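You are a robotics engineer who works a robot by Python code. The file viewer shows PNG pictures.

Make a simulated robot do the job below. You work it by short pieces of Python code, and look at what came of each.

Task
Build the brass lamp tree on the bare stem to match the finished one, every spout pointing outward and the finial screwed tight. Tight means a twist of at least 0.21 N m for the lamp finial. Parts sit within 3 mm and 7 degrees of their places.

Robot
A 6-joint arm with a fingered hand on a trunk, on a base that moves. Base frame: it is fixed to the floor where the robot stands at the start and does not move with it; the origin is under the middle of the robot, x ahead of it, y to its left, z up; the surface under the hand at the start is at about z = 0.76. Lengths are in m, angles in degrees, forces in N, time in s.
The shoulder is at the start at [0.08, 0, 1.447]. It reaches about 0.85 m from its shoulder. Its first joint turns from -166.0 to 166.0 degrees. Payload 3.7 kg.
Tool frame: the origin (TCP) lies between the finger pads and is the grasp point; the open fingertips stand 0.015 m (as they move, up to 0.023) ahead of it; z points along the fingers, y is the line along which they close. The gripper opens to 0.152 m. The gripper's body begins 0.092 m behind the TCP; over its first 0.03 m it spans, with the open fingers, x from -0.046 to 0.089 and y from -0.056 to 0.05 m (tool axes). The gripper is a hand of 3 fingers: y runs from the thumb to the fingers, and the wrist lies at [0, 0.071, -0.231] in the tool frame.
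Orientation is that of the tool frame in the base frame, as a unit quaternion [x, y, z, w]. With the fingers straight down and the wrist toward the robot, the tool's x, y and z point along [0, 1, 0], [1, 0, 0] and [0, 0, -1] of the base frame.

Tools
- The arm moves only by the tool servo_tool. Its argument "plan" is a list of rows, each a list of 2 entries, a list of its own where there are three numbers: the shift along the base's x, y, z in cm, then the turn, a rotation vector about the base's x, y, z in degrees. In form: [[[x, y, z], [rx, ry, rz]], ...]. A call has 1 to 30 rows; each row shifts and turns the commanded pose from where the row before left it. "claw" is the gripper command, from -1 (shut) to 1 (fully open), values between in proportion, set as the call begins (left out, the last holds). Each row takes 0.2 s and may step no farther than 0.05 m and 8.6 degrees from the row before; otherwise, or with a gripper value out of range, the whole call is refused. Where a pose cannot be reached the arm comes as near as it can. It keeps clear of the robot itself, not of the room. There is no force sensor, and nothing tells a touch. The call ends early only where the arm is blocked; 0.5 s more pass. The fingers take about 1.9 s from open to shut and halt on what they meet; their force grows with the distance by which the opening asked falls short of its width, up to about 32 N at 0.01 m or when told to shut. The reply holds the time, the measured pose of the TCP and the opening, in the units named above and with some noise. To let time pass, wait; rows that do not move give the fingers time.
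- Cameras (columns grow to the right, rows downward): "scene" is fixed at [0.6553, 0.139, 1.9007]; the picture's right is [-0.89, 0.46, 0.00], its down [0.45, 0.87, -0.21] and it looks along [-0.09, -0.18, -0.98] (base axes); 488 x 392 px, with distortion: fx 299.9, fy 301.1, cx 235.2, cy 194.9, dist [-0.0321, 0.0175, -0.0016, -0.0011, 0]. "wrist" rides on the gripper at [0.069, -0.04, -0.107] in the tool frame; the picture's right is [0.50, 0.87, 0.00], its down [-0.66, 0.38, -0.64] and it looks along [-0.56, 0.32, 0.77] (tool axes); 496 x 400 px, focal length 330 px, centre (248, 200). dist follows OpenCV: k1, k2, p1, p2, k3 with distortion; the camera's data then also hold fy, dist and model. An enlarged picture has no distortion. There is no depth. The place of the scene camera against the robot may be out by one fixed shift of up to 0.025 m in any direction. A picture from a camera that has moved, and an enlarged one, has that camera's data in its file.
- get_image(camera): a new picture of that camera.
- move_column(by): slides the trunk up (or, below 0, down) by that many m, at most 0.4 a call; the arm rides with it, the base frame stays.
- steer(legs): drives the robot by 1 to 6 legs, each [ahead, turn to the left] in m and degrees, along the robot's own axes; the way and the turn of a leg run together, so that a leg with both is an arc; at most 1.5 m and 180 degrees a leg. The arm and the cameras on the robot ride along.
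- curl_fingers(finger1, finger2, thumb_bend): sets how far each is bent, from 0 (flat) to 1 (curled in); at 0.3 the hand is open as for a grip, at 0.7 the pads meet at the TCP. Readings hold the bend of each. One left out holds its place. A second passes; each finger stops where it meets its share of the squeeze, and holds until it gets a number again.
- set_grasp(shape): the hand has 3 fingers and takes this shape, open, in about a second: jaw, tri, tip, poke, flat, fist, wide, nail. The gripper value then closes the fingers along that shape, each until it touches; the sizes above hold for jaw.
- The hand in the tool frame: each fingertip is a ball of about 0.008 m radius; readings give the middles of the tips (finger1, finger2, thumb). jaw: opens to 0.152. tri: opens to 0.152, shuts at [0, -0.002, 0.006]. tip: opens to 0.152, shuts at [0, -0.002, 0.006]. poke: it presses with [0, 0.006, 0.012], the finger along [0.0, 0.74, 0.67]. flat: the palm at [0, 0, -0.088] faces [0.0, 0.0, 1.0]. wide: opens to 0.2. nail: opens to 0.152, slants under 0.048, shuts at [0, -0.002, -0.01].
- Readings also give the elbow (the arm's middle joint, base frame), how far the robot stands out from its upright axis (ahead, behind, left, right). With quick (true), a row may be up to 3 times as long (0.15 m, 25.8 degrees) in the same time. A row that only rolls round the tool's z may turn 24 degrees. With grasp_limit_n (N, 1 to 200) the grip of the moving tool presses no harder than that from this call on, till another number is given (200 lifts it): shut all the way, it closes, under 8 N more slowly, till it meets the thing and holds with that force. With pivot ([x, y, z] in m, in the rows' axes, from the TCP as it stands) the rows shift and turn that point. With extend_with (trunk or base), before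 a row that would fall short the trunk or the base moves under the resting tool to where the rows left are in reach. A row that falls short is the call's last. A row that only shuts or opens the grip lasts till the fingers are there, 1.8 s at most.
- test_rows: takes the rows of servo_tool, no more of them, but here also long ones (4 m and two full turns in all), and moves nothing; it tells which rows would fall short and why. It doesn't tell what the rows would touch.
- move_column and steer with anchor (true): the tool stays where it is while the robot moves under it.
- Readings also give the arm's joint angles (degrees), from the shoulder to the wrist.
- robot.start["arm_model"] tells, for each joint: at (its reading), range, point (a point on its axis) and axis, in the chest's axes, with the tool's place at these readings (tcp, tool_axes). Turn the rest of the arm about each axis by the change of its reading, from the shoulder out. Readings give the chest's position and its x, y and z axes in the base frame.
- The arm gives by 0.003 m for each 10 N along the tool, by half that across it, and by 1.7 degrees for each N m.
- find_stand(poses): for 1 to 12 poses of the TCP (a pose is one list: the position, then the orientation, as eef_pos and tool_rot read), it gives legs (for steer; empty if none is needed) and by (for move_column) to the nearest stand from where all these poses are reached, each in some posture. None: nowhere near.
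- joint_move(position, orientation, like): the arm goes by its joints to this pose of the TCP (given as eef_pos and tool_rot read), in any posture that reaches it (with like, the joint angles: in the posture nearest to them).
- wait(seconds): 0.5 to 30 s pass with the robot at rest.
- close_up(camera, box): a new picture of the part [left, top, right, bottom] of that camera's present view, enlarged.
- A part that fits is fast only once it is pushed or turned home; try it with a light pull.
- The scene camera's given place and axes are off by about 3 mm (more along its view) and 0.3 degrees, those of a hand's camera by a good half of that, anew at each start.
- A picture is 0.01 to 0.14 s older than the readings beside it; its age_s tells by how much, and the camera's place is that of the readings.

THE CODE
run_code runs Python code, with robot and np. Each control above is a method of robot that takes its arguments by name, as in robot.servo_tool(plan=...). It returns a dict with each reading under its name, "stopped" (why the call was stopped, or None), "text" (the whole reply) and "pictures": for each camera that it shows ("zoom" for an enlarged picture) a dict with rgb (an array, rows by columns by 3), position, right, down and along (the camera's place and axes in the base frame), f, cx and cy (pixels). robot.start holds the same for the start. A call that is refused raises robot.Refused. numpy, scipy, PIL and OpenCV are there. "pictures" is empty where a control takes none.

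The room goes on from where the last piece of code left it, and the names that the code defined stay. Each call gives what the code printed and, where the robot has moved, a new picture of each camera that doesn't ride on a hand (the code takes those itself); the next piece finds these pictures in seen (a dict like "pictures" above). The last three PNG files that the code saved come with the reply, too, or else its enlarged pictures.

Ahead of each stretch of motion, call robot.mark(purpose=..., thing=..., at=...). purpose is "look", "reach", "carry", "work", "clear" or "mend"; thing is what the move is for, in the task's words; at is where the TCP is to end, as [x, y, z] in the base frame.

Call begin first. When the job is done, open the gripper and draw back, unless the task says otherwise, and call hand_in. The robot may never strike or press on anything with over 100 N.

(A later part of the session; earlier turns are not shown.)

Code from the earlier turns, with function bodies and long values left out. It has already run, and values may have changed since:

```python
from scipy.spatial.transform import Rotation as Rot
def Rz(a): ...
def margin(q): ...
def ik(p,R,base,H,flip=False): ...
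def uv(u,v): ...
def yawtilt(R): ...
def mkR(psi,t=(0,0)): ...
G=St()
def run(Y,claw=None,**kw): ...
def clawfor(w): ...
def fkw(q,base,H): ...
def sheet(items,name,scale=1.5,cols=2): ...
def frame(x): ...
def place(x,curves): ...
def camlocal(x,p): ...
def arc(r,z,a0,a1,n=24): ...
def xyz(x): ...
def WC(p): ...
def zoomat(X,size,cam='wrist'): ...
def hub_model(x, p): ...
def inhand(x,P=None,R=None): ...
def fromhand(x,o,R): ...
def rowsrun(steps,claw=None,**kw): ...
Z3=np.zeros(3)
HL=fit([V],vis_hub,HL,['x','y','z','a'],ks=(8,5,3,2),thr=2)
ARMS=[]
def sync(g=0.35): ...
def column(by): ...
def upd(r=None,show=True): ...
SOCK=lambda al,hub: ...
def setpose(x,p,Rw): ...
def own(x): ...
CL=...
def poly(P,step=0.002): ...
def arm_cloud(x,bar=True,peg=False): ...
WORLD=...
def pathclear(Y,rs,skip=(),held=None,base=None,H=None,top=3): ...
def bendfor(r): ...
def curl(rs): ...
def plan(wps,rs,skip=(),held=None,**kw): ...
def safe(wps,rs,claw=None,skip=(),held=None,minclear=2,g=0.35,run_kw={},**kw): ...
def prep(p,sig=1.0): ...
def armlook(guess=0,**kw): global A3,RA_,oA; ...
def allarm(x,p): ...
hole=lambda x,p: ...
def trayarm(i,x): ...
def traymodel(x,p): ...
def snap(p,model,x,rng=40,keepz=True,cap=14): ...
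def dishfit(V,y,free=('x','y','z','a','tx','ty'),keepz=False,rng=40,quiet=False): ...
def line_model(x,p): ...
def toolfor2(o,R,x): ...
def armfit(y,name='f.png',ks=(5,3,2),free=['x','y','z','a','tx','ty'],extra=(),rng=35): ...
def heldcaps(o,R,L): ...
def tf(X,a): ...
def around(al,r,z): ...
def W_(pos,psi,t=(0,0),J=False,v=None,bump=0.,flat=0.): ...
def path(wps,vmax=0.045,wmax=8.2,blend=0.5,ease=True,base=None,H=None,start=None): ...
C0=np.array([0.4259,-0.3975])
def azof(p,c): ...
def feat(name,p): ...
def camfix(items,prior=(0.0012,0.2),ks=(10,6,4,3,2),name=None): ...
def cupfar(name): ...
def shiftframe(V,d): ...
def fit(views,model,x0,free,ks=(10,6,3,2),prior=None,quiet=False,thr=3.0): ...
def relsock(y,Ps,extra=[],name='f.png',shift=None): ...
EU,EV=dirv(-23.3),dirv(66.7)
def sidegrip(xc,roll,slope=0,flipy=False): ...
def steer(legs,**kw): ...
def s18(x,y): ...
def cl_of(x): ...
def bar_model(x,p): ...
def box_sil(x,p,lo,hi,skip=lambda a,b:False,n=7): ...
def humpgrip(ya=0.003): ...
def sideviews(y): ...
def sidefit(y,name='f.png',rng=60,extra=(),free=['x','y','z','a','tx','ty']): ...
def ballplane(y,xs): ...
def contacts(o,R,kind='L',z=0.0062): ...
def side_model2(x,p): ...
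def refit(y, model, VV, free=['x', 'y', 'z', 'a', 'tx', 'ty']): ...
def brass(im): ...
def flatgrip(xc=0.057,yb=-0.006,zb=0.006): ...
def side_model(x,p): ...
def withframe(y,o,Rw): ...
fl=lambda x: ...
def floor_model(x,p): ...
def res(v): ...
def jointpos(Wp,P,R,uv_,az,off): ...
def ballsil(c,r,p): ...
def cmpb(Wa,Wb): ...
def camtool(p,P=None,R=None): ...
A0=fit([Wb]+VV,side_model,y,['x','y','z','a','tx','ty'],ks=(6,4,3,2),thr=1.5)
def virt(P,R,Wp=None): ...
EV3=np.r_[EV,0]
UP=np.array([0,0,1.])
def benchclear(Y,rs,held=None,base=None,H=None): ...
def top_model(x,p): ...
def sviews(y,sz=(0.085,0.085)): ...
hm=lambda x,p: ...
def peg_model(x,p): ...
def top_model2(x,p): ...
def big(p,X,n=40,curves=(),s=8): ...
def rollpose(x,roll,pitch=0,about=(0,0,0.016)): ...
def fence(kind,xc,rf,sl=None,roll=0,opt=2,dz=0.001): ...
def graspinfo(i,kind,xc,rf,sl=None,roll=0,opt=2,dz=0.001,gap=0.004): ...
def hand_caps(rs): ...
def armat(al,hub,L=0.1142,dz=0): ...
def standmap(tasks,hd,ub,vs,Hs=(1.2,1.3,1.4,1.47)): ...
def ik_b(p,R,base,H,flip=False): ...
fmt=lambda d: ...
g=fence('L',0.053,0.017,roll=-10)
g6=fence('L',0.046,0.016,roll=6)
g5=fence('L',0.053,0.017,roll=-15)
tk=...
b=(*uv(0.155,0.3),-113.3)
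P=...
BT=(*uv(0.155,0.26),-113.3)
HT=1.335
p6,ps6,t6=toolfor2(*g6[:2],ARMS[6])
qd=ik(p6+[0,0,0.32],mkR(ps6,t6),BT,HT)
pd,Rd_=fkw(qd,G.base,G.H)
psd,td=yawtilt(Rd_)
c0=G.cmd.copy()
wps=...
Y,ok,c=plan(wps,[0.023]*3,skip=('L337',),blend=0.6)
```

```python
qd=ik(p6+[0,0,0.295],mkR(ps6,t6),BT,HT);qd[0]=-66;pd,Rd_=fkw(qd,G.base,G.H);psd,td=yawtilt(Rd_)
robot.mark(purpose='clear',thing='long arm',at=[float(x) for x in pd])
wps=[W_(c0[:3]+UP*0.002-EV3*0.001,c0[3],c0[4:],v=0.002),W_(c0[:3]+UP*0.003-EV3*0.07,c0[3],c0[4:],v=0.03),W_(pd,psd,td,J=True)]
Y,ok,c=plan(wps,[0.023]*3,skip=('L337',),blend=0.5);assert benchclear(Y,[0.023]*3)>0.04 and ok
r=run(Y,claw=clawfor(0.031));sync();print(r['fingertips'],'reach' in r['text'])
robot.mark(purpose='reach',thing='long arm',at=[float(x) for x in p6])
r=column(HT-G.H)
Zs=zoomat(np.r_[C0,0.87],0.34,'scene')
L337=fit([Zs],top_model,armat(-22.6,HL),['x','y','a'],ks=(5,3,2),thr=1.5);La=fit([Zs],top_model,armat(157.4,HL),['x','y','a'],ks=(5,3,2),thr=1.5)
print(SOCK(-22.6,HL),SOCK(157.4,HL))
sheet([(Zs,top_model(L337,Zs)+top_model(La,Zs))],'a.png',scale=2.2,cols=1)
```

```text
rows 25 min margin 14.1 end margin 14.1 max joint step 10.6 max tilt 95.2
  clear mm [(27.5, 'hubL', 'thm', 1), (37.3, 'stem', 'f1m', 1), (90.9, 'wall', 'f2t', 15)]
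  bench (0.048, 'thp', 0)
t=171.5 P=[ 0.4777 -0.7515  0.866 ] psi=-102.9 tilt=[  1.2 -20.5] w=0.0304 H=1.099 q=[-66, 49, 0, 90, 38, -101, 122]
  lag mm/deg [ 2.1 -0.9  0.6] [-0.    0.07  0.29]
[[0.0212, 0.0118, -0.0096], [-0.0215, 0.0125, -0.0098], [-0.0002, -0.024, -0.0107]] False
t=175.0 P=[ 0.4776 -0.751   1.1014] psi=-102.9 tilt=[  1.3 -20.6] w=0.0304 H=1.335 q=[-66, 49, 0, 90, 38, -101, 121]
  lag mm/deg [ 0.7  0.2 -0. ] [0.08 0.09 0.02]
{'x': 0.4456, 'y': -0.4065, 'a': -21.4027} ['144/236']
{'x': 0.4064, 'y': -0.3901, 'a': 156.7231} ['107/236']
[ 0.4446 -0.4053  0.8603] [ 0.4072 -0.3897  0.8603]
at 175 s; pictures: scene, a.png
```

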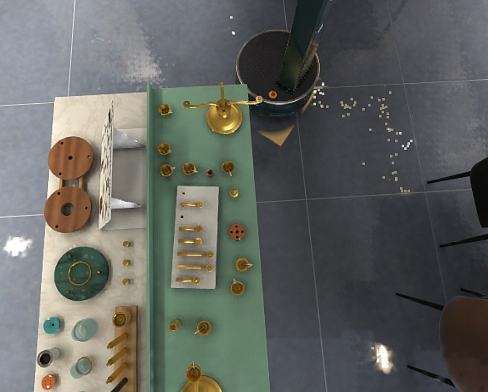

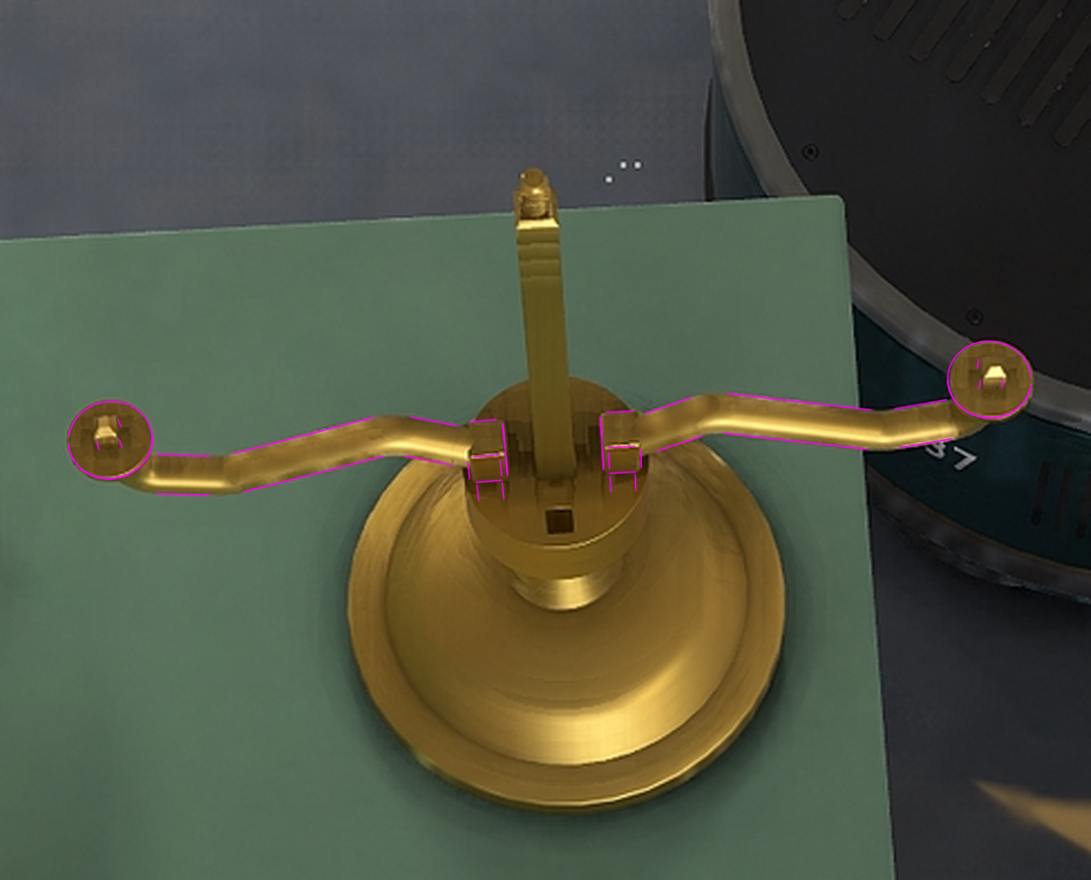

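```python
WORLD['L337']=arm_cloud(L337)
r=steer([[0,-40],[-0.355,-13.3],[-0.70,0]]);b=np.array(G.base[:2]);print(b@EU,b@EV,G.base[2],r['text'])
```

```text
t=182.8 P=[ 0.6561 -0.2563  1.1024] psi=-154.7 tilt=[-15.3 -13.7] w=0.0304 H=1.335 q=[-66, 49, 0, 90, 38, -101, 122]
  base [0.2368, 0.1939, -111.8] [   0.239    0.191 -111.901]
0.1439340230762281 0.26951214629602843 -111.9014243016519 clock: 182.8
eef_pos: [0.6584, -0.2577, 1.1024]
tool_rot: [0.831, -0.526, 0.171, 0.049]
width: 0.0304
shape: nail
bend: [0.67, 0.67, 0.53]
fingertips: [[0.0212, 0.0118, -0.0096], [-0.0215, 0.0125, -0.0098], [-0.0002, -0.024, -0.0107]]
joint angles: [-65.9, 48.9, 0.0, 89.9, 37.5, -100.8, 121.5]
elbow: [0.4035, -0.0867, 1.1363]
trunk travel left (down, up): [-0.696, 0.144]
robot x, y, heading: [0.2368, 0.1939, -111.8]
stands out: [0.33, 0.268, 0.621, 0.304]
chest position: [0.2388, 0.1906, 1.3345]
chest axes: [[-0.373, -0.9278, -0.0007], [0.9278, -0.373, -0.0002], [-0.0001, -0.0007, 1.0]]
at 183 s; pictures: scene
```

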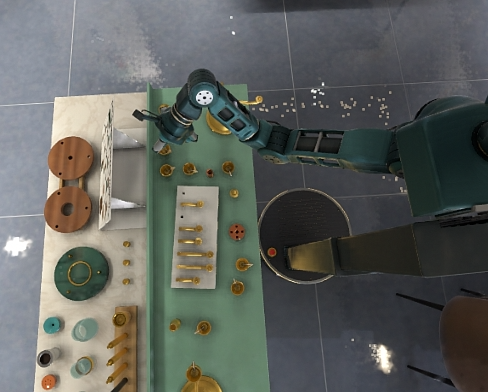

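```python
RS6=[0.016,0.016,0.023];R6=mkR(ps6,t6)
def ownclr(i): 
    WORLD['own']=arm_cloud(ARMS[i],bar=False)
ownclr(6)
for nm,dv in (('vert',UP),('tool',-R6[:,2]),('mid',(UP-R6[:,2])/2)):
    Y=np.array([np.r_[p6+dv*s,ps6,t6] for s in np.linspace(0.05,0,11)]);print(nm);pathclear(Y,RS6,skip=('arm6',))
r=robot.set_grasp(shape='jaw');upd(r)
hov=p6+(UP-R6[:,2])/2*0.045
r=safe([W_(hov+UP*0.04,ps6,t6,J=True),W_(hov,ps6,t6,v=0.025)],[0.05]*3,claw=clawfor(0.016),skip=('arm6','own','arm5','arm7'),blend=1.0)
print(r['fingertips'])
Wc=WC(G.W);y=dict(A0,**{k:ARMS[6][k] for k in('x','y','z','a','tx','ty')},peg=0)
sheet([(Wc,side_model(y,Wc))],'a.png',scale=2,cols=1)
```

```text
vert
  clear mm [(0.3, 'arm5', 'f2p', 10), (2.3, 'arm7', 'thm', 10), (15.3, 'own', 'f2p', 10)]
tool
  clear mm [(0.3, 'arm5', 'f2p', 10), (2.3, 'arm7', 'thm', 10), (15.3, 'own', 'f2p', 10)]
mid
  clear mm [(0.3, 'arm5', 'f2p', 10), (2.3, 'arm7', 'thm', 10), (15.3, 'own', 'f2p', 10)]
t=183.7 P=[ 0.6562 -0.2559  1.1026] psi=-154.7 tilt=[-15.4 -13.7] w=0.1465 H=1.335 q=[-66, 49, 0, 90, 38, -101, 122]
rows 13 min margin 15.3 end margin 47.2 max joint step 3.6 max tilt 20.8
  clear mm [(41.1, 'arm4', 'f2d', 13), (82.0, 'arm3', 'f2t', 10), (114.6, 'wall', 'f1t', 13)]
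t=186.8 P=[0.7868 0.0846 0.8505] psi=-117.2 tilt=[ -4.  -20.2] w=0.0166 H=1.335 q=[-102, 32, 0, 64, 41, -68, 94]
  lag mm/deg [-0.6 -1.7 -0.2] [-0.32 -0.15  0.12]
[[0.0139, 0.0079, 0.0061], [-0.0137, 0.008, 0.0052], [0.0002, -0.0158, 0.0059]]
at 187 s; pictures: scene, a.png
```

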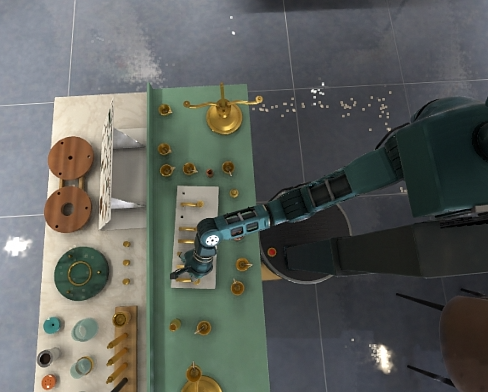

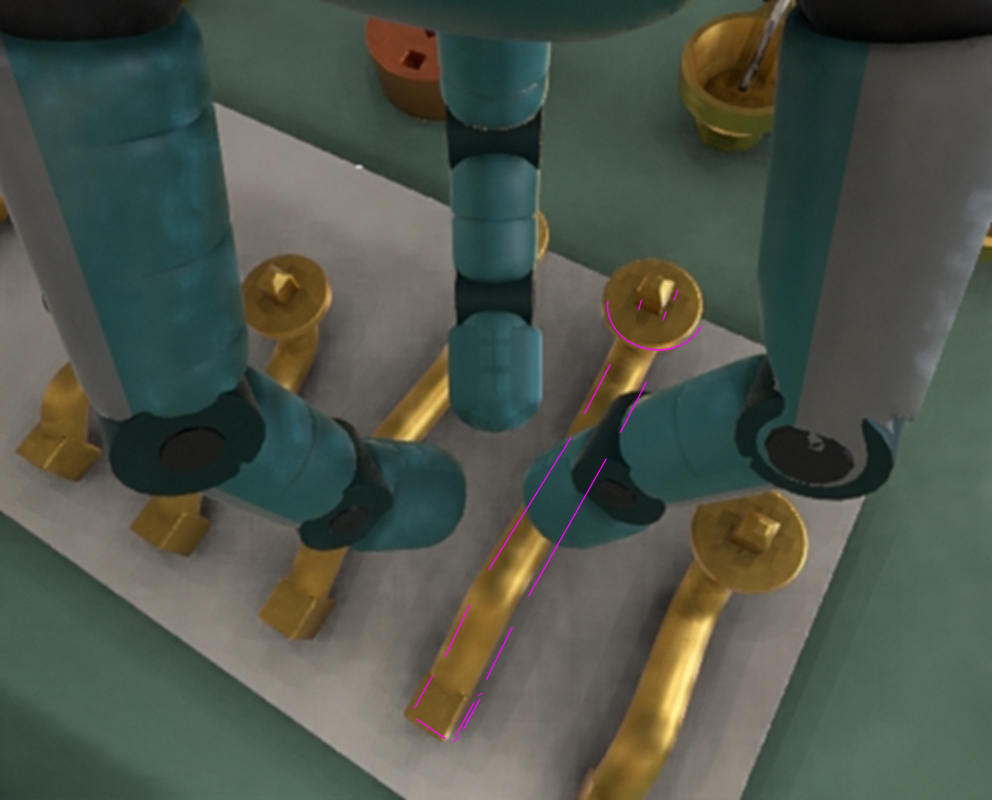

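```python
r=robot.curl_fingers(thumb_bend=bendfor(0.0225));upd(r);print(r['fingertips'])
def arm_model(x,p):
    hw=x['hw']/2;pw=0.004;cv=camlocal(x.get('vis',x),p);L=x['L']
    cs=box_sil(x,p,(-hw,-hw,0),(hw,hw,x['hh']),lambda A,B: (A[0]>0 and B[0]>0 and not(A[1]*cv[1]>0 and B[1]*cv[1]>0)) or (x.get('peg',1)==0 and A[2]==0 and B[2]==0 and False))
    if x.get('peg',1):
        pc=box_sil(x,p,(-pw,-pw,-0.0195),(pw,pw,-0.003),lambda A,B: A[2]>-0.004 and B[2]>-0.004)
        # keep what the head does not hide
        for c in pc:
            f=(0-c[:,2])/(cv[2]-c[:,2]);Q=c+(cv-c)*f[:,None];k=np.abs(Q[:,:2]).max(1)>hw+0.0003
            if k.sum()>=3: cs.append(c[k])
    if x.get('dishv',1): cs+=[np.array([L,0,0])+arc(x['Rd'],x['hd'],0,352,45)]
    return place(x,cs)+bar_model(x,p)
def armviews2(y):
    o,R=frame(y);return [zoomat(o+R@[0.012,0,0.006],0.07),zoomat(o+R@[y['L']-0.012,0,0.025],0.075)]
def armfit2(y,name='f.png',free=['x','y','z','a','tx','ty'],rng=40,prior=None,ks=(8,5,3,2),extra=()):
    VV=armviews2(y);o,R=frame(y);L=y['L']
    if rng:
        hm=lambda x,p:[c for c in arm_model(x,p) if np.linalg.norm(c.mean(0)-frame(x)[0])<0.03]
        dm=lambda x,p:[c for c in arm_model(x,p) if np.linalg.norm(c.mean(0)-frame(x)[0])>L*0.75]
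        a=snap(VV[0],hm,y,keepz=True,rng=rng);b=snap(VV[1],dm,y,keepz=True,rng=rng)
        da=frame(a)[0]-o;db=frame(b)[0]-o;D=R@[L,0,0.02];rv=np.cross(D,db-da)/D.dot(D);y=setpose(y,o+da,Rot.from_rotvec(rv).as_matrix()@R)
    y=fit(VV,arm_model,y,free,ks=ks,thr=1.5,prior=prior)
    if name: sheet([(V,arm_model(y,V)) for V in VV]+list(extra),name,scale=1.7 if not extra else 1.15,cols=2 if not extra else 3)
    return y
def barin(y,xs):
    c=poly(CL['L' if y['L']>0.1 else 'S'],0.0005);o,R=frame(y);return np.array([G.R.T@(o+R@[s,0,np.interp(s,*c.T)]-G.P) for s in xs]).round(4)
B6=armfit2(dict(y,hw=0.0117),free=['x','y','a']);B6f=fit(armviews2(B6),arm_model,B6,['x','y','z','a','tx','ty'],ks=(3,2),thr=1.5);print(own(B6),own(B6f))
print(toolfor2(*g6[:2],B6),toolfor2(*g6[:2],B6f),G.P,G.psi,G.t)
```

```text
t=187.7 P=[0.7869 0.0844 0.8505] psi=-117.2 tilt=[ -4.  -20.2] w=0.0196 H=1.335 q=[-102, 32, 0, 64, 41, -68, 94]
[[0.0139, 0.0079, 0.0061], [-0.0137, 0.008, 0.0052], [0.0005, -0.0233, 0.0059]]
{'x': 0.8409, 'y': 0.0665, 'a': 151.8604} ['31/171', '29/171']
{'x': 0.841, 'y': 0.0664, 'z': 0.7858, 'a': 151.8399, 'tx': -1.0696, 'ty': -1.6115} ['35/171', '27/171']
[0.01 2.1 ] [0.18 1.93]
(array([0.7953, 0.083 , 0.8058]), np.float64(-117.07310802218501), array([ -4.0583, -20.5571])) (array([0.7954, 0.083 , 0.8061]), np.float64(-117.0751577688199), array([ -4.135 , -20.3247])) [0.7869 0.0844 0.8505] -117.24295260742826 [ -3.9957 -20.2094]
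at 188 s; pictures: scene, f.png
```

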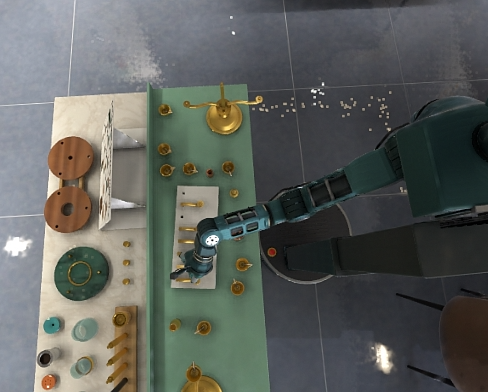

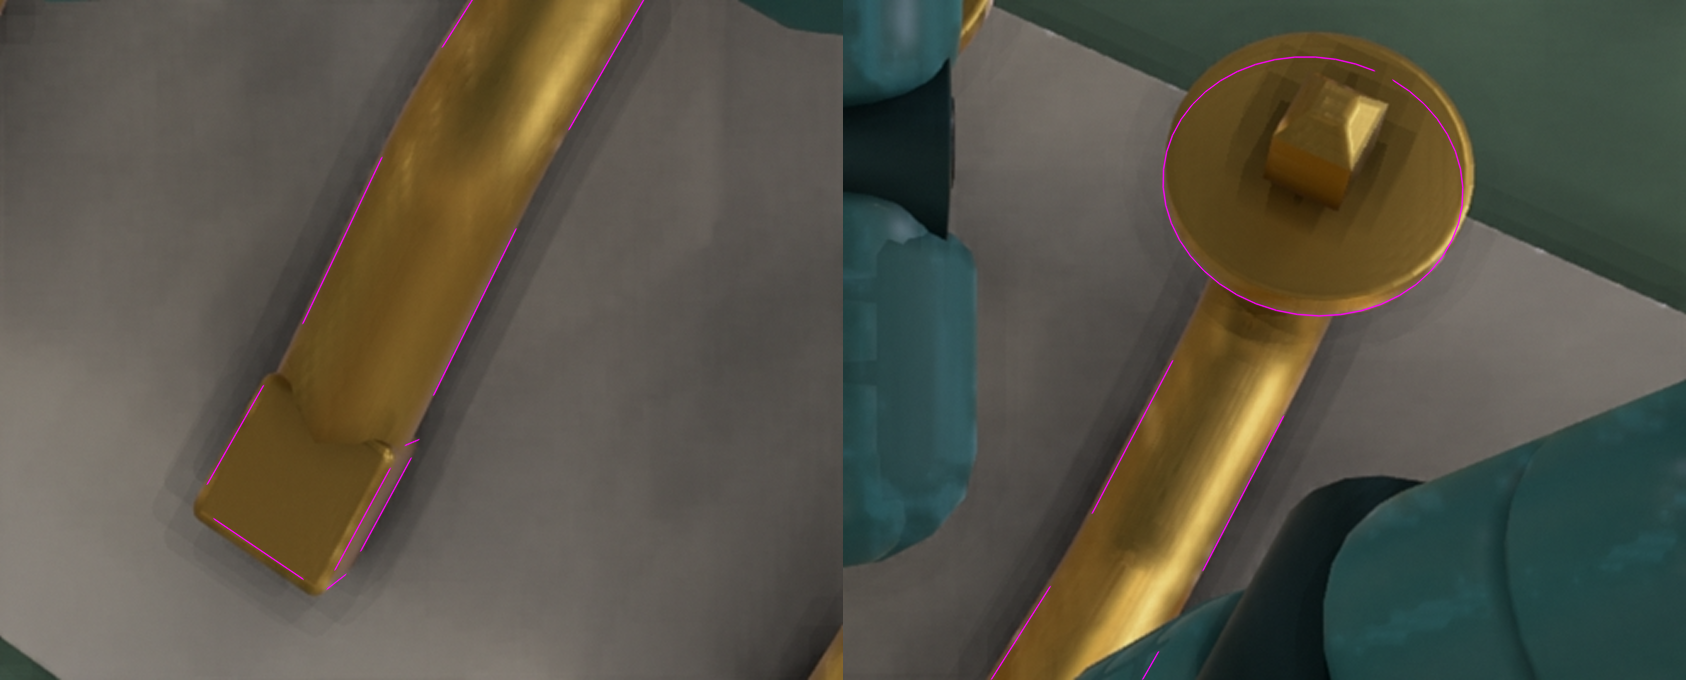

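```python
def dish_sil(x,p):
    L=x['L'];c=camlocal(x,p)-[L,0,0];az=np.degrees(np.arctan2(c[1],c[0]));O=np.array([L,0,0])
    return [O+arc(x['Rd'],x['hd']-0.0003,az+95,az+265,30),O+arc(x['Rd'],x['hd']-x.get('td',0.0021),az-80,az+80,26)]
def arm_model(x,p):
    hw=x['hw']/2;pw=0.004;cv=camlocal(x.get('vis',x),p);L=x['L']
    cs=box_sil(x,p,(-hw,-hw,0),(hw,hw,x['hh']),lambda A,B: (A[0]>0 and B[0]>0 and not(A[1]*cv[1]>0 and B[1]*cv[1]>0)))
    if x.get('peg',1):
        for c in box_sil(x,p,(-pw,-pw,-0.0195),(pw,pw,-0.003),lambda A,B: A[2]>-0.004 and B[2]>-0.004):
            f=(0-c[:,2])/(cv[2]-c[:,2]);Q=c+(cv-c)*f[:,None];k=np.abs(Q[:,:2]).max(1)>hw+0.0003
            if k.sum()>=3: cs.append(c[k])
    if x.get('dishv',1): cs+=dish_sil(x,p)
    return place(x,cs)+bar_model(x,p)
VV=armviews2(B6)
B6f=fit(VV,arm_model,dict(B6,z=B6['z']+0.002,hw=0.012),['x','y','z','a','ty','tx'],ks=(12,8,5,3,2),thr=1.5,prior={'tx':1,'ty':1});print(own(B6f))
Bx=fit(VV,arm_model,B6f,['x','y','z','a','Rd','td','rb','hw'],ks=(3,2),thr=1.5)
sheet([(V,arm_model(B6f,V)) for V in VV],'f.png',scale=1.7)
print(toolfor2(*g6[:2],B6f),G.P,G.psi,G.t)
```

```text
{'x': 0.8406, 'y': 0.0665, 'z': 0.7857, 'a': 151.6344, 'ty': 0.8876, 'tx': 0.3626} ['47/182', '62/182']
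[ 0.1  -0.95]
Traceback (most recent call last):
  File "code159", line 15, in <module>
    Bx=fit(VV,arm_model,B6f,['x','y','z','a','Rd','td','rb','hw'],ks=(3,2),thr=1.5)
KeyError: 'td'
at 188 s; pictures: 579_zoom.png, 580_zoom.png
```

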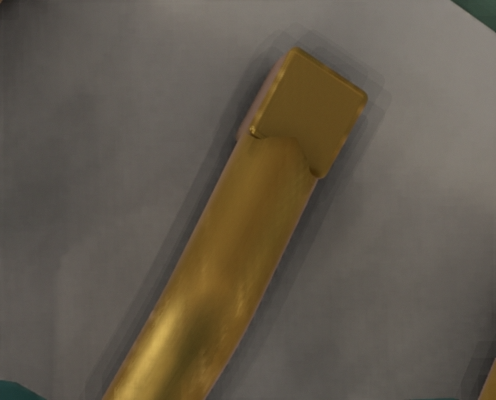

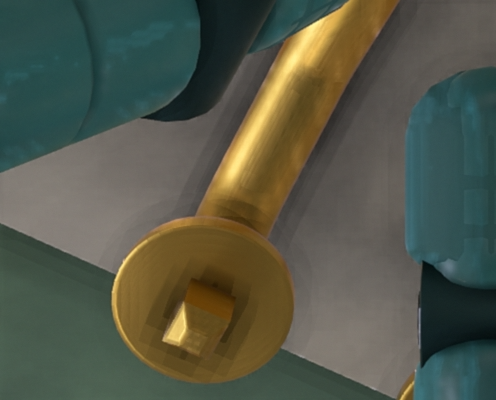

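```python
A0['td']=0.0021
for pit in (0,1,2):
    y=fit(VV,arm_model,rollpose(dict(B6f,td=0.0021),0,pit,about=(0.046,0,0.018)),['x','y','z','a'],ks=(5,3,2),thr=1.5);print(pit,toolfor2(*g6[:2],y))
    if pit==1: B6=y
p,ps,t=toolfor2(*g6[:2],B6);d=p-G.P;print(d)
robot.mark(purpose='reach',thing='long arm',at=[float(x) for x in p])
d[2]+=0.0005
r=rowsrun([(d*w,Z3) for w in (0.25,0.35,0.27,0.13)]);print(r['fingertips'],'reach' in r['text'])
y=armfit2(B6,free=['x','y','z','a'],rng=30,extra=[(WC(G.W),[])]);print(barin(y,[0.033,0.046,0.059]),'want',g6[2]);B6=y
```

```text
{'x': 0.8408, 'y': 0.0667, 'z': 0.7869, 'a': 151.7786} ['37/182', '49/182']
0 (array([0.7958, 0.0829, 0.8088]), np.float64(-117.26908751506394), array([ -3.1155, -18.7043]))
{'x': 0.8409, 'y': 0.0666, 'z': 0.7872, 'a': 151.8115} ['38/182', '46/182']
1 (array([0.7956, 0.0829, 0.8082]), np.float64(-117.18198211702747), array([ -3.5678, -19.5881]))
{'x': 0.841, 'y': 0.0666, 'z': 0.7881, 'a': 151.873} ['37/182', '33/182']
2 (array([0.7954, 0.0831, 0.8083]), np.float64(-117.06563654216694), array([ -4.01  , -20.4738]))
[ 0.0088 -0.0015 -0.0423]
t=189.0 P=[0.7968 0.0841 0.806 ] psi=-117.2 tilt=[ -4.  -20.3] w=0.0196 H=1.335 q=[-102, 36, 0, 48, 45, -59, 85]
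  cmd [   0.7963    0.0844    0.8076 -117.0571   -3.9644  -20.3543] lag mm [ 1.1 -0.1 -1.6]
[[0.0139, 0.0079, 0.0061], [-0.0137, 0.008, 0.0052], [0.0005, -0.0233, 0.0059]] False
{'x': 0.8414, 'y': 0.068, 'z': 0.7857, 'a': 151.8616} ['34/182', '44/182']
[[ 0.0132 -0.0065  0.004 ]
 [-0.0005 -0.0065  0.0038]
 [-0.0141 -0.0065  0.0035]] want -0.006500000000000001
at 189 s; pictures: scene, f.png
```

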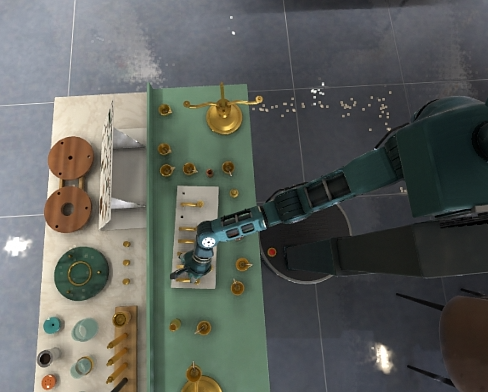

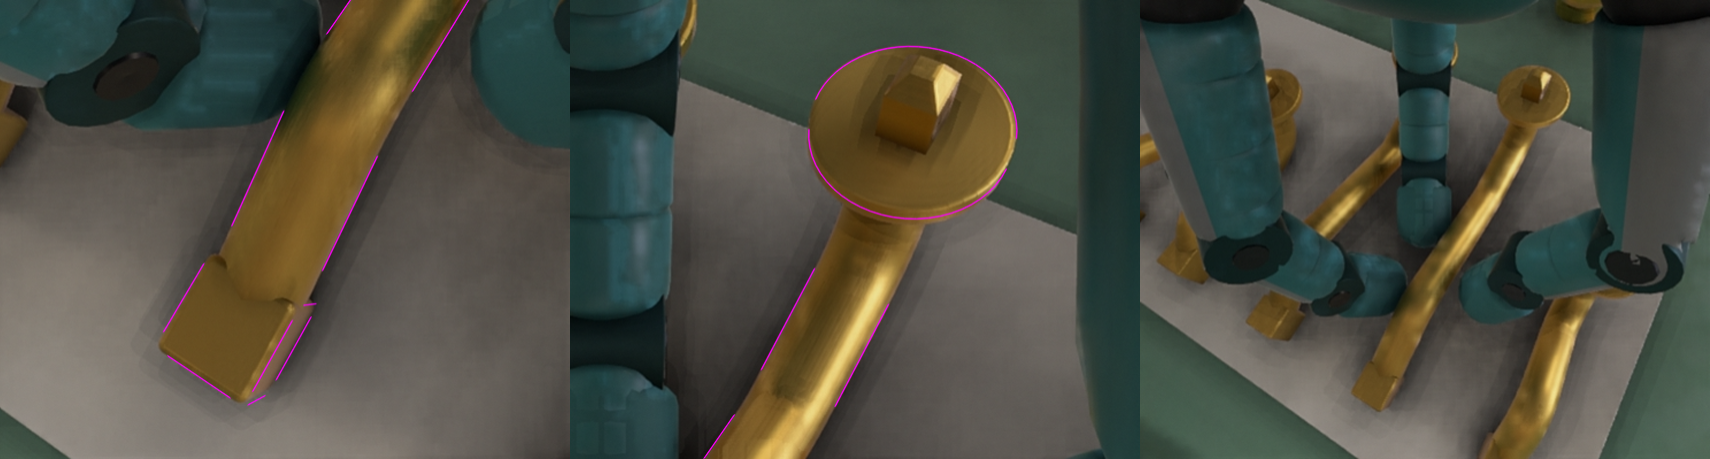

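```python
B6a=dict(B6);r=curl([0.0128,0.0128,0.0115]);print('lag',((G.P+np.array(r['eef_pos']))/2*1e3-G.cmd[:3]*1e3).round(1))
B6=armfit2(B6,free=['x','y','z','a','tx','ty'],prior={'tx':3,'ty':2},rng=45,extra=[(WC(G.W),[])]);print(barin(B6,[0.033,0.046,0.059]),own(B6),(xyz(B6)-xyz(B6a))*1e3)
```

```text
t=190.2 P=[0.7971 0.0835 0.8049] psi=-117.2 tilt=[ -3.9 -20.2] w=0.0081 H=1.335 q=[-102, 36, 0, 48, 45, -58, 84]
tips [[0.0115, 0.0063, 0.0061], [-0.0115, 0.0075, 0.0056], [-0.0001, -0.0119, 0.0064]] [0.67, 0.67, 0.68]
lag [ 1.4 -0.5 -2.2]
{'x': 0.8401, 'y': 0.0657, 'z': 0.7848, 'a': 155.1201, 'tx': 0.1099, 'ty': -0.7318} ['30/182', '27/182']
[[ 0.013  -0.0022  0.0031]
 [-0.0006 -0.0015  0.0028]
 [-0.0143 -0.0008  0.0025]] [-0.41  0.62] [-1.2523 -2.313  -0.8815]
at 190 s; pictures: scene, f.png
```

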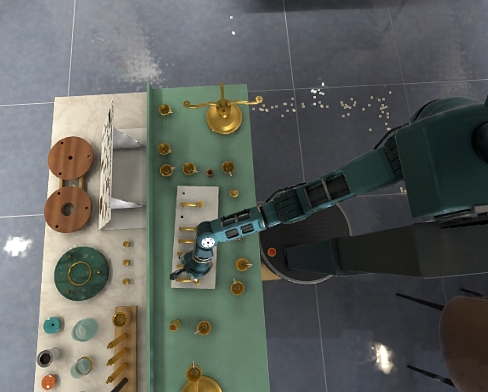

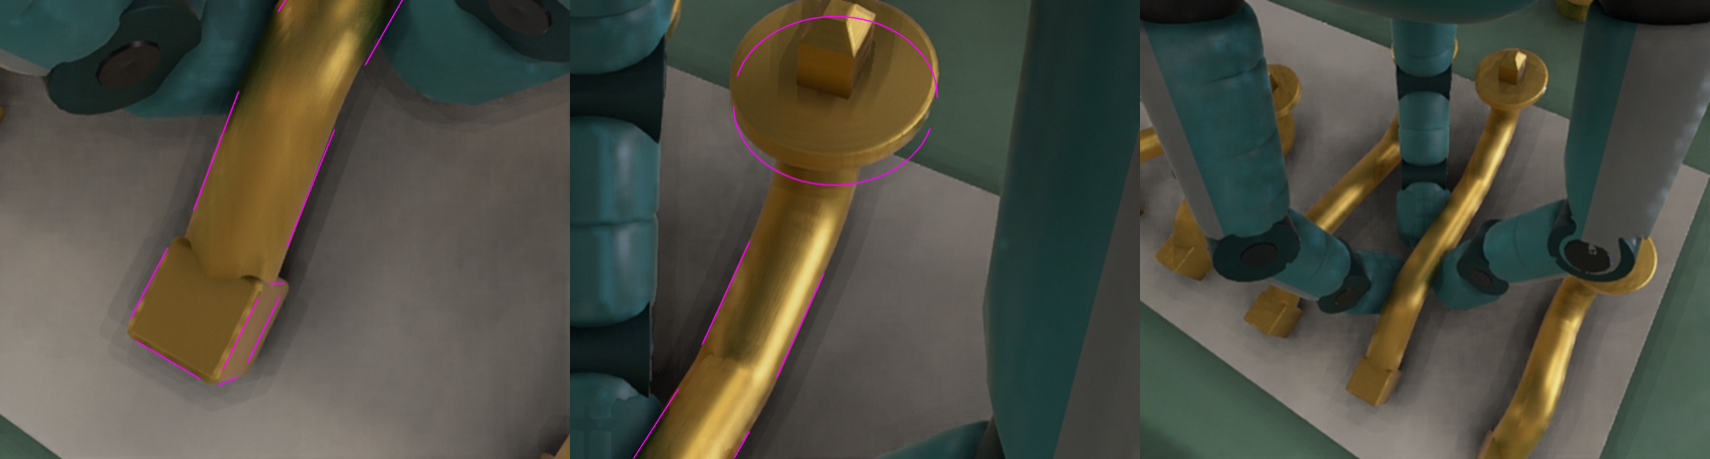

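```python
Wc=WC(G.W)
y=dict(B6,z=B6['z']+0.005);y=rollpose(y,-4,0)
y=armfit2(y,free=['x','y','z','a','tx','ty'],rng=45,ks=(12,8,5,3,2),extra=[(Wc,[])]);print(barin(y,[0.033,0.046,0.059]),own(y),(xyz(y)-xyz(B6a))*1e3)
```

```text
{'x': 0.8399, 'y': 0.0664, 'z': 0.784, 'a': 154.9216, 'tx': 3.3043, 'ty': 0.608} ['40/182', '59/182']
[[ 0.0137 -0.0021  0.0026]
 [ 0.0001 -0.0016  0.0017]
 [-0.0135 -0.0012  0.0008]] [-2.74 -1.95] [-1.4676 -1.5667 -1.6558]
at 190 s; pictures: f.png
```

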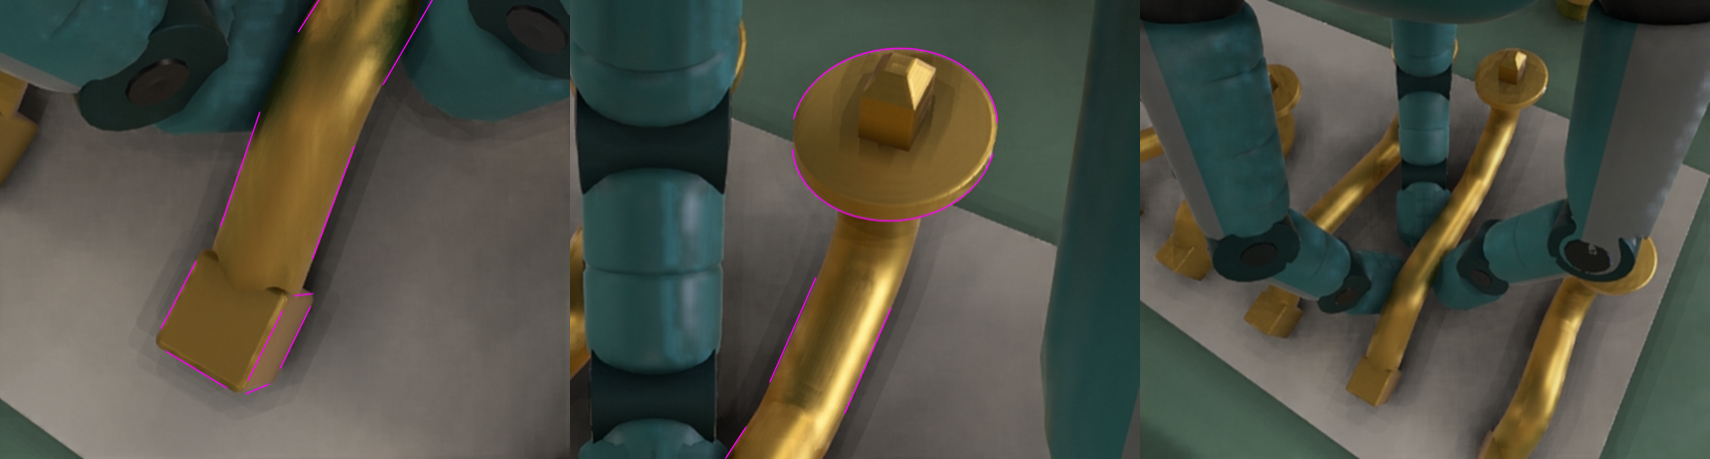

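```python
robot.mark(purpose='mend',thing='long arm',at=[float(x) for x in G.cmd[:3]+[0,0,0.003]])
r=curl([0.0155,0.0155,0.0205])
r=rowsrun([(G.R@[0,-0.002,-0.003],Z3)]);print(r['fingertips'])
B6=armfit2(dict(B6a,a=B6a['a']+1.5),free=['x','y','z','a','tx','ty'],prior={'tx':1.5,'ty':1},rng=45,extra=[(WC(G.W),[])]);print(barin(B6,[0.033,0.046,0.059]),own(B6),(xyz(B6)-xyz(B6a))*1e3)
```

```text
t=191.3 P=[0.7965 0.0847 0.8063] psi=-117.3 tilt=[ -3.9 -20.3] w=0.0169 H=1.335 q=[-102, 36, 0, 48, 45, -59, 85]
tips [[0.0127, 0.0074, 0.0056], [-0.0128, 0.0076, 0.0056], [-0.0001, -0.0218, 0.006]] [0.67, 0.66, 0.63]
t=191.8 P=[0.7959 0.0866 0.811 ] psi=-117.2 tilt=[ -4.  -20.2] w=0.0167 H=1.335 q=[-103, 35, 0, 50, 45, -59, 86]
  cmd [   0.7961    0.0864    0.8106 -117.0571   -3.9644  -20.3543] lag mm [-0.1 -0.4  0.3]
[[0.0127, 0.0074, 0.0056], [-0.0128, 0.0076, 0.0056], [-0.0001, -0.0218, 0.006]]
{'x': 0.8402, 'y': 0.0685, 'z': 0.7846, 'a': 152.1376, 'tx': -2.9565, 'ty': 2.3802} ['32/182', '60/182']
[[ 0.0126 -0.0053  0.0093]
 [-0.001  -0.005   0.0086]
 [-0.0147 -0.0047  0.008 ]] [ 3.73 -0.72] [-1.2345  0.5463 -1.0968]
at 192 s; pictures: scene, f.png
```

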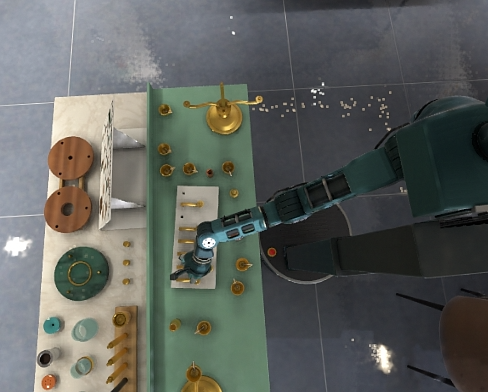

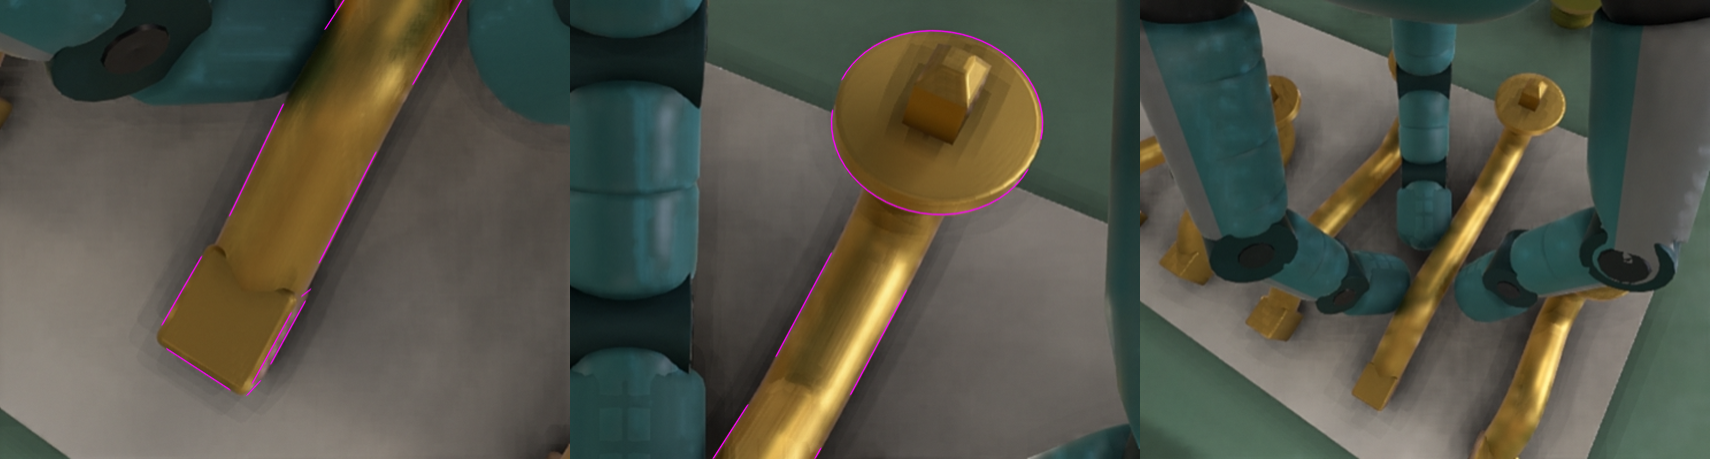

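```python
B6b=dict(B6);r=curl([0.0138,0.0138,0.0105]);print('lag',((G.P+np.array(r['eef_pos']))/2*1e3-G.cmd[:3]*1e3).round(1))
B6=armfit2(rollpose(B6,0,0),free=['x','y','z','a','tx','ty'],rng=45,ks=(12,8,5,3,2),extra=[(WC(G.W),[])]);print(barin(B6,[0.033,0.046,0.059]),own(B6),(xyz(B6)-xyz(B6a))*1e3)
```

```text
t=193.1 P=[0.7961 0.0865 0.8111] psi=-117.3 tilt=[ -4.  -20.2] w=0.0122 H=1.335 q=[-103, 35, 0, 50, 45, -59, 86]
tips [[0.0153, 0.0085, 0.006], [-0.0154, 0.0093, 0.0069], [0.0004, -0.0141, 0.0057]] [0.65, 0.65, 0.67]
lag [ 0.1 -0.5  0.4]
{'x': 0.8399, 'y': 0.0672, 'z': 0.7837, 'a': 152.0029, 'tx': 3.2828, 'ty': -0.3451} ['44/182', '60/182']
[[ 0.0128 -0.0015  0.0096]
 [-0.0009 -0.0017  0.0089]
 [-0.0145 -0.0019  0.0082]] [-3.06 -1.24] [-1.4787 -0.7945 -1.9469]
at 193 s; pictures: scene, f.png
```

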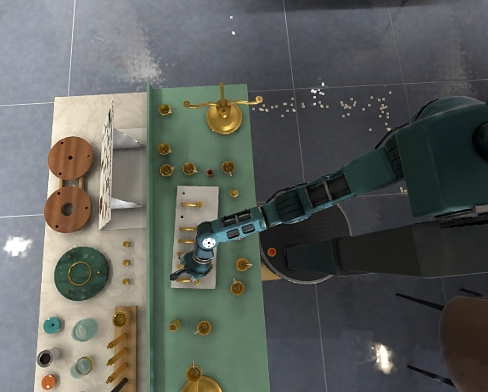

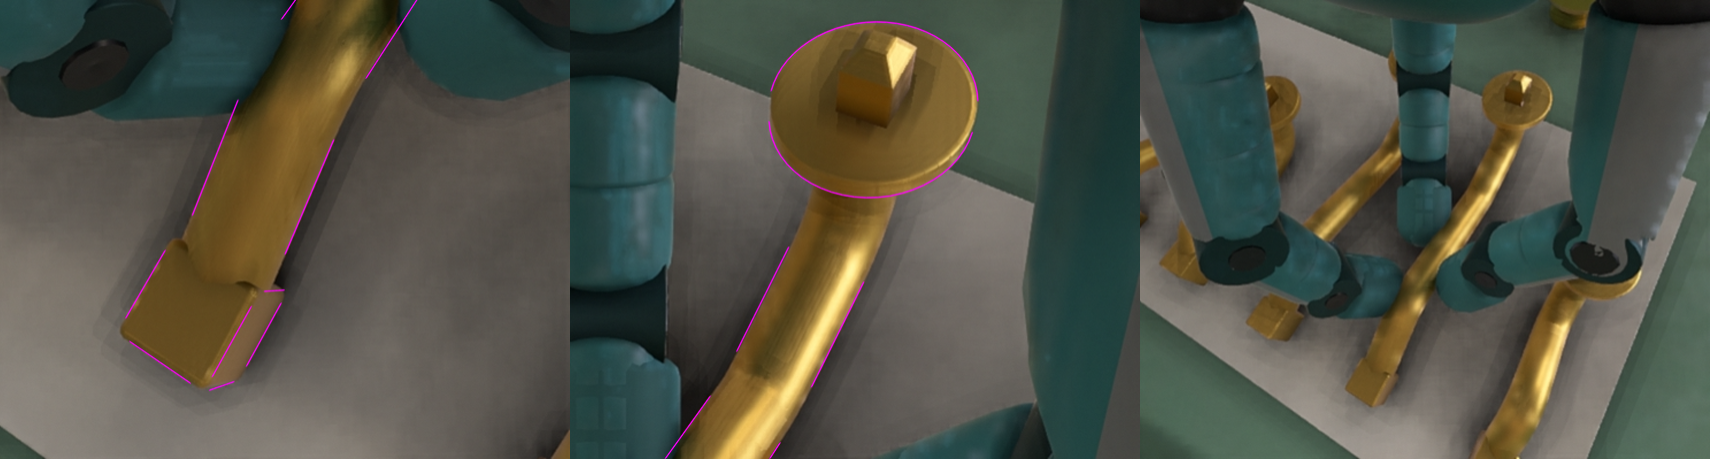

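```python
def upright(y,a=None,gain=1.0,piv=(0,0,-0.0105),X=None):
    """tool shift and turn that set the held arm upright about a point of its own"""
    o,R=frame(y);c=o+R@piv;tt=own(y)*(1-gain);Rt=Rz(y['a'] if a is None else a)@Rot.from_rotvec([tt[0],tt[1],0],degrees=True).as_matrix()
    dR=Rt@R.T;cn=c if X is None else np.array(X);return cn+dR@(G.P-c)-G.P,Rot.from_matrix(dR).as_rotvec(degrees=True)
d,rv=upright(B6,gain=0.8);print(d,rv)
oA,RA_=inhand(B6);A3=dict(B6,peg=1)
p67=toolfor2(oA,RA_,armat(67.4,HL))
robot.mark(purpose='carry',thing='long arm',at=[float(x) for x in p67[0]])
r=rowsrun([(d,rv),(UP*0.005,Z3),(UP*0.008,Z3),(UP*0.01,Z3),(UP*0.012,Z3),(UP*0.01,Z3)]);print(r['fingertips'])
def armlook2(name='f.png',rng=30,extra=None,**kw):
    global oA,RA_,A3
    y=armfit2(fromhand(A3,oA,RA_),name=name,rng=rng,extra=[(WC(G.W),[])] if extra is None else extra,**kw);o2,Rn=inhand(y)
    print('  in-hand change mm',((o2-oA)*1e3).round(1),'deg',Rot.from_matrix(RA_.T@Rn).as_rotvec(degrees=True).round(1),'own tilt',own(y));A3=y;oA,RA_=o2,Rn;return y
y=armlook2();print(barin(y,[0.033,0.046,0.059]))
```

```text
[ 0.0002  0.0017 -0.0007] [-2.626   0.2768  0.    ]
t=194.6 P=[0.7945 0.0887 0.8544] psi=-116.6 tilt=[ -6.5 -20.2] w=0.0121 H=1.335 q=[-104, 33, 0, 64, 38, -67, 95]
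  cmd [   0.7963    0.0881    0.855  -116.5756   -6.4773  -20.1067] lag mm [-1.7  0.3 -0.9]
[[0.0153, 0.0085, 0.006], [-0.0154, 0.0093, 0.0069], [0.0004, -0.0141, 0.0057]]
{'x': 0.8395, 'y': 0.0698, 'z': 0.8283, 'a': 153.6034, 'tx': 2.6013, 'ty': -2.4587} ['46/197', '48/197']
  in-hand change mm [ 0.4 -1.8 -0.2] deg [-2.8  1.1  1.3] own tilt [-3.42  1.05]
[[ 0.0126 -0.0014  0.0098]
 [-0.001  -0.0015  0.0093]
 [-0.0147 -0.0016  0.0089]]
at 195 s; pictures: scene, f.png
```

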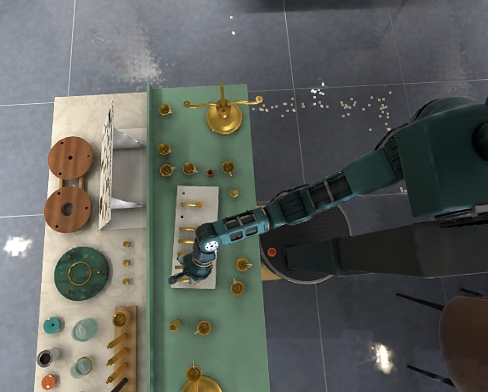

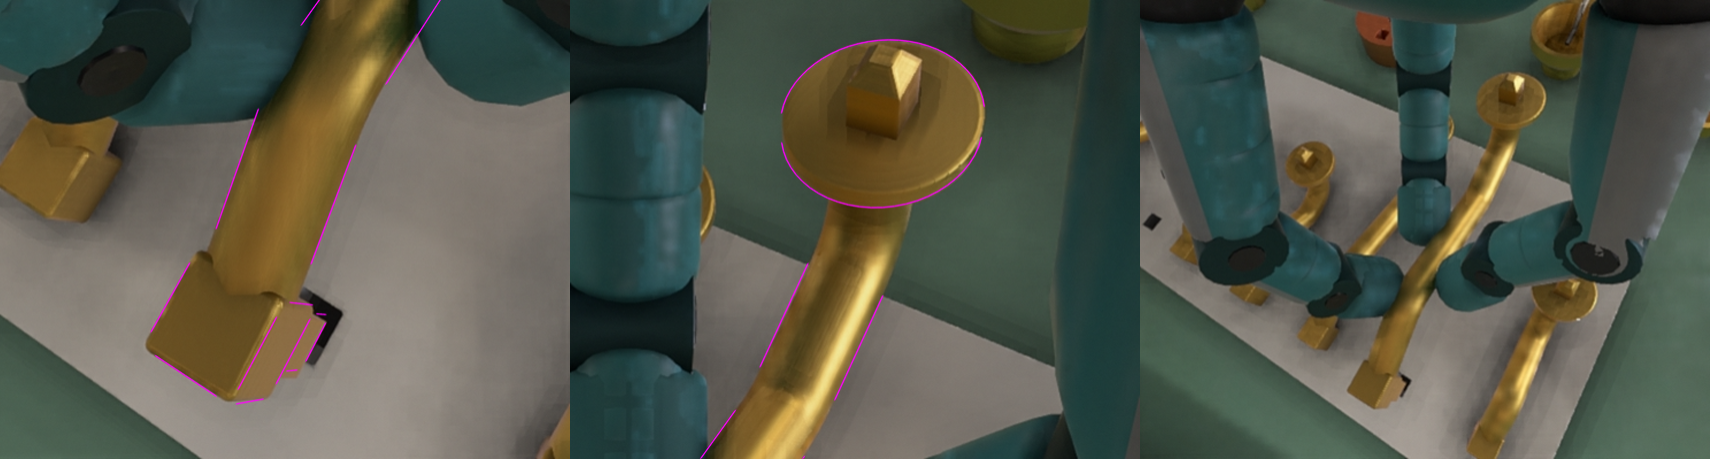

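```python
WORLD.pop('arm6',None);WORLD.pop('own',None)
HE=heldcaps(oA,RA_,0.1142);RS=[0.0178,0.0178,0.014]
p,ps,t=toolfor2(oA,RA_,armat(67.4,HL,dz=0.021+0.016));print(p,ps,t)
c0=G.cmd
wps=[W_(c0[:3]+UP*0.05-EV3*0.02,c0[3]-5,c0[4:]),W_(p+EV3*0.04+UP*0.02,ps,t,J=True,flat=1.0),W_(p,ps,t,v=0.02)]
r=safe(wps,RS,held=HE,blend=1.0,minclear=4);print(r['fingertips'],'reach' in r['text'])
y=armlook2(name=None)
Wc=WC(G.W);Zh=zoomat(np.r_[C0+0.008*EV,0.8603],0.085)
sheet([(Zh,hub_model(HL,Zh)+arm_model(y,Zh)),(Wc,hub_model(HL,Wc)+arm_model(y,Wc))],'a.png',scale=1.7)
```

```text
[ 0.4509 -0.3337  0.9244] -202.15504291156088 [-18.3221   7.7777]
rows 16 min margin 30.3 end margin 34.5 max joint step 7.1 max tilt 21.1
  clear mm [(4.4, 'stem', 'held', 16), (12.2, 'hubL', 'held', 16), (13.4, 'L157', 'held', 16)]
t=198.2 P=[ 0.4505 -0.3337  0.9226] psi=-202.1 tilt=[-18.5   8. ] w=0.0117 H=1.335 q=[-53, 23, 0, 98, 10, -79, 137]
  lag mm/deg [-0.1 -0.5 -1.5] [ 0.01 -0.13  0.25]
[[0.0153, 0.0085, 0.006], [-0.0154, 0.0093, 0.0069], [0.0004, -0.0141, 0.0057]] False
{'x': 0.4335, 'y': -0.3794, 'z': 0.8968, 'a': 67.7886, 'tx': -1.3715, 'ty': 0.3059} ['47/197', '47/197']
  in-hand change mm [ 0.8 -0.5 -0.9] deg [-0.4  1.1  0.4] own tilt [-0.24  1.39]
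at 198 s; pictures: scene, a.png
```

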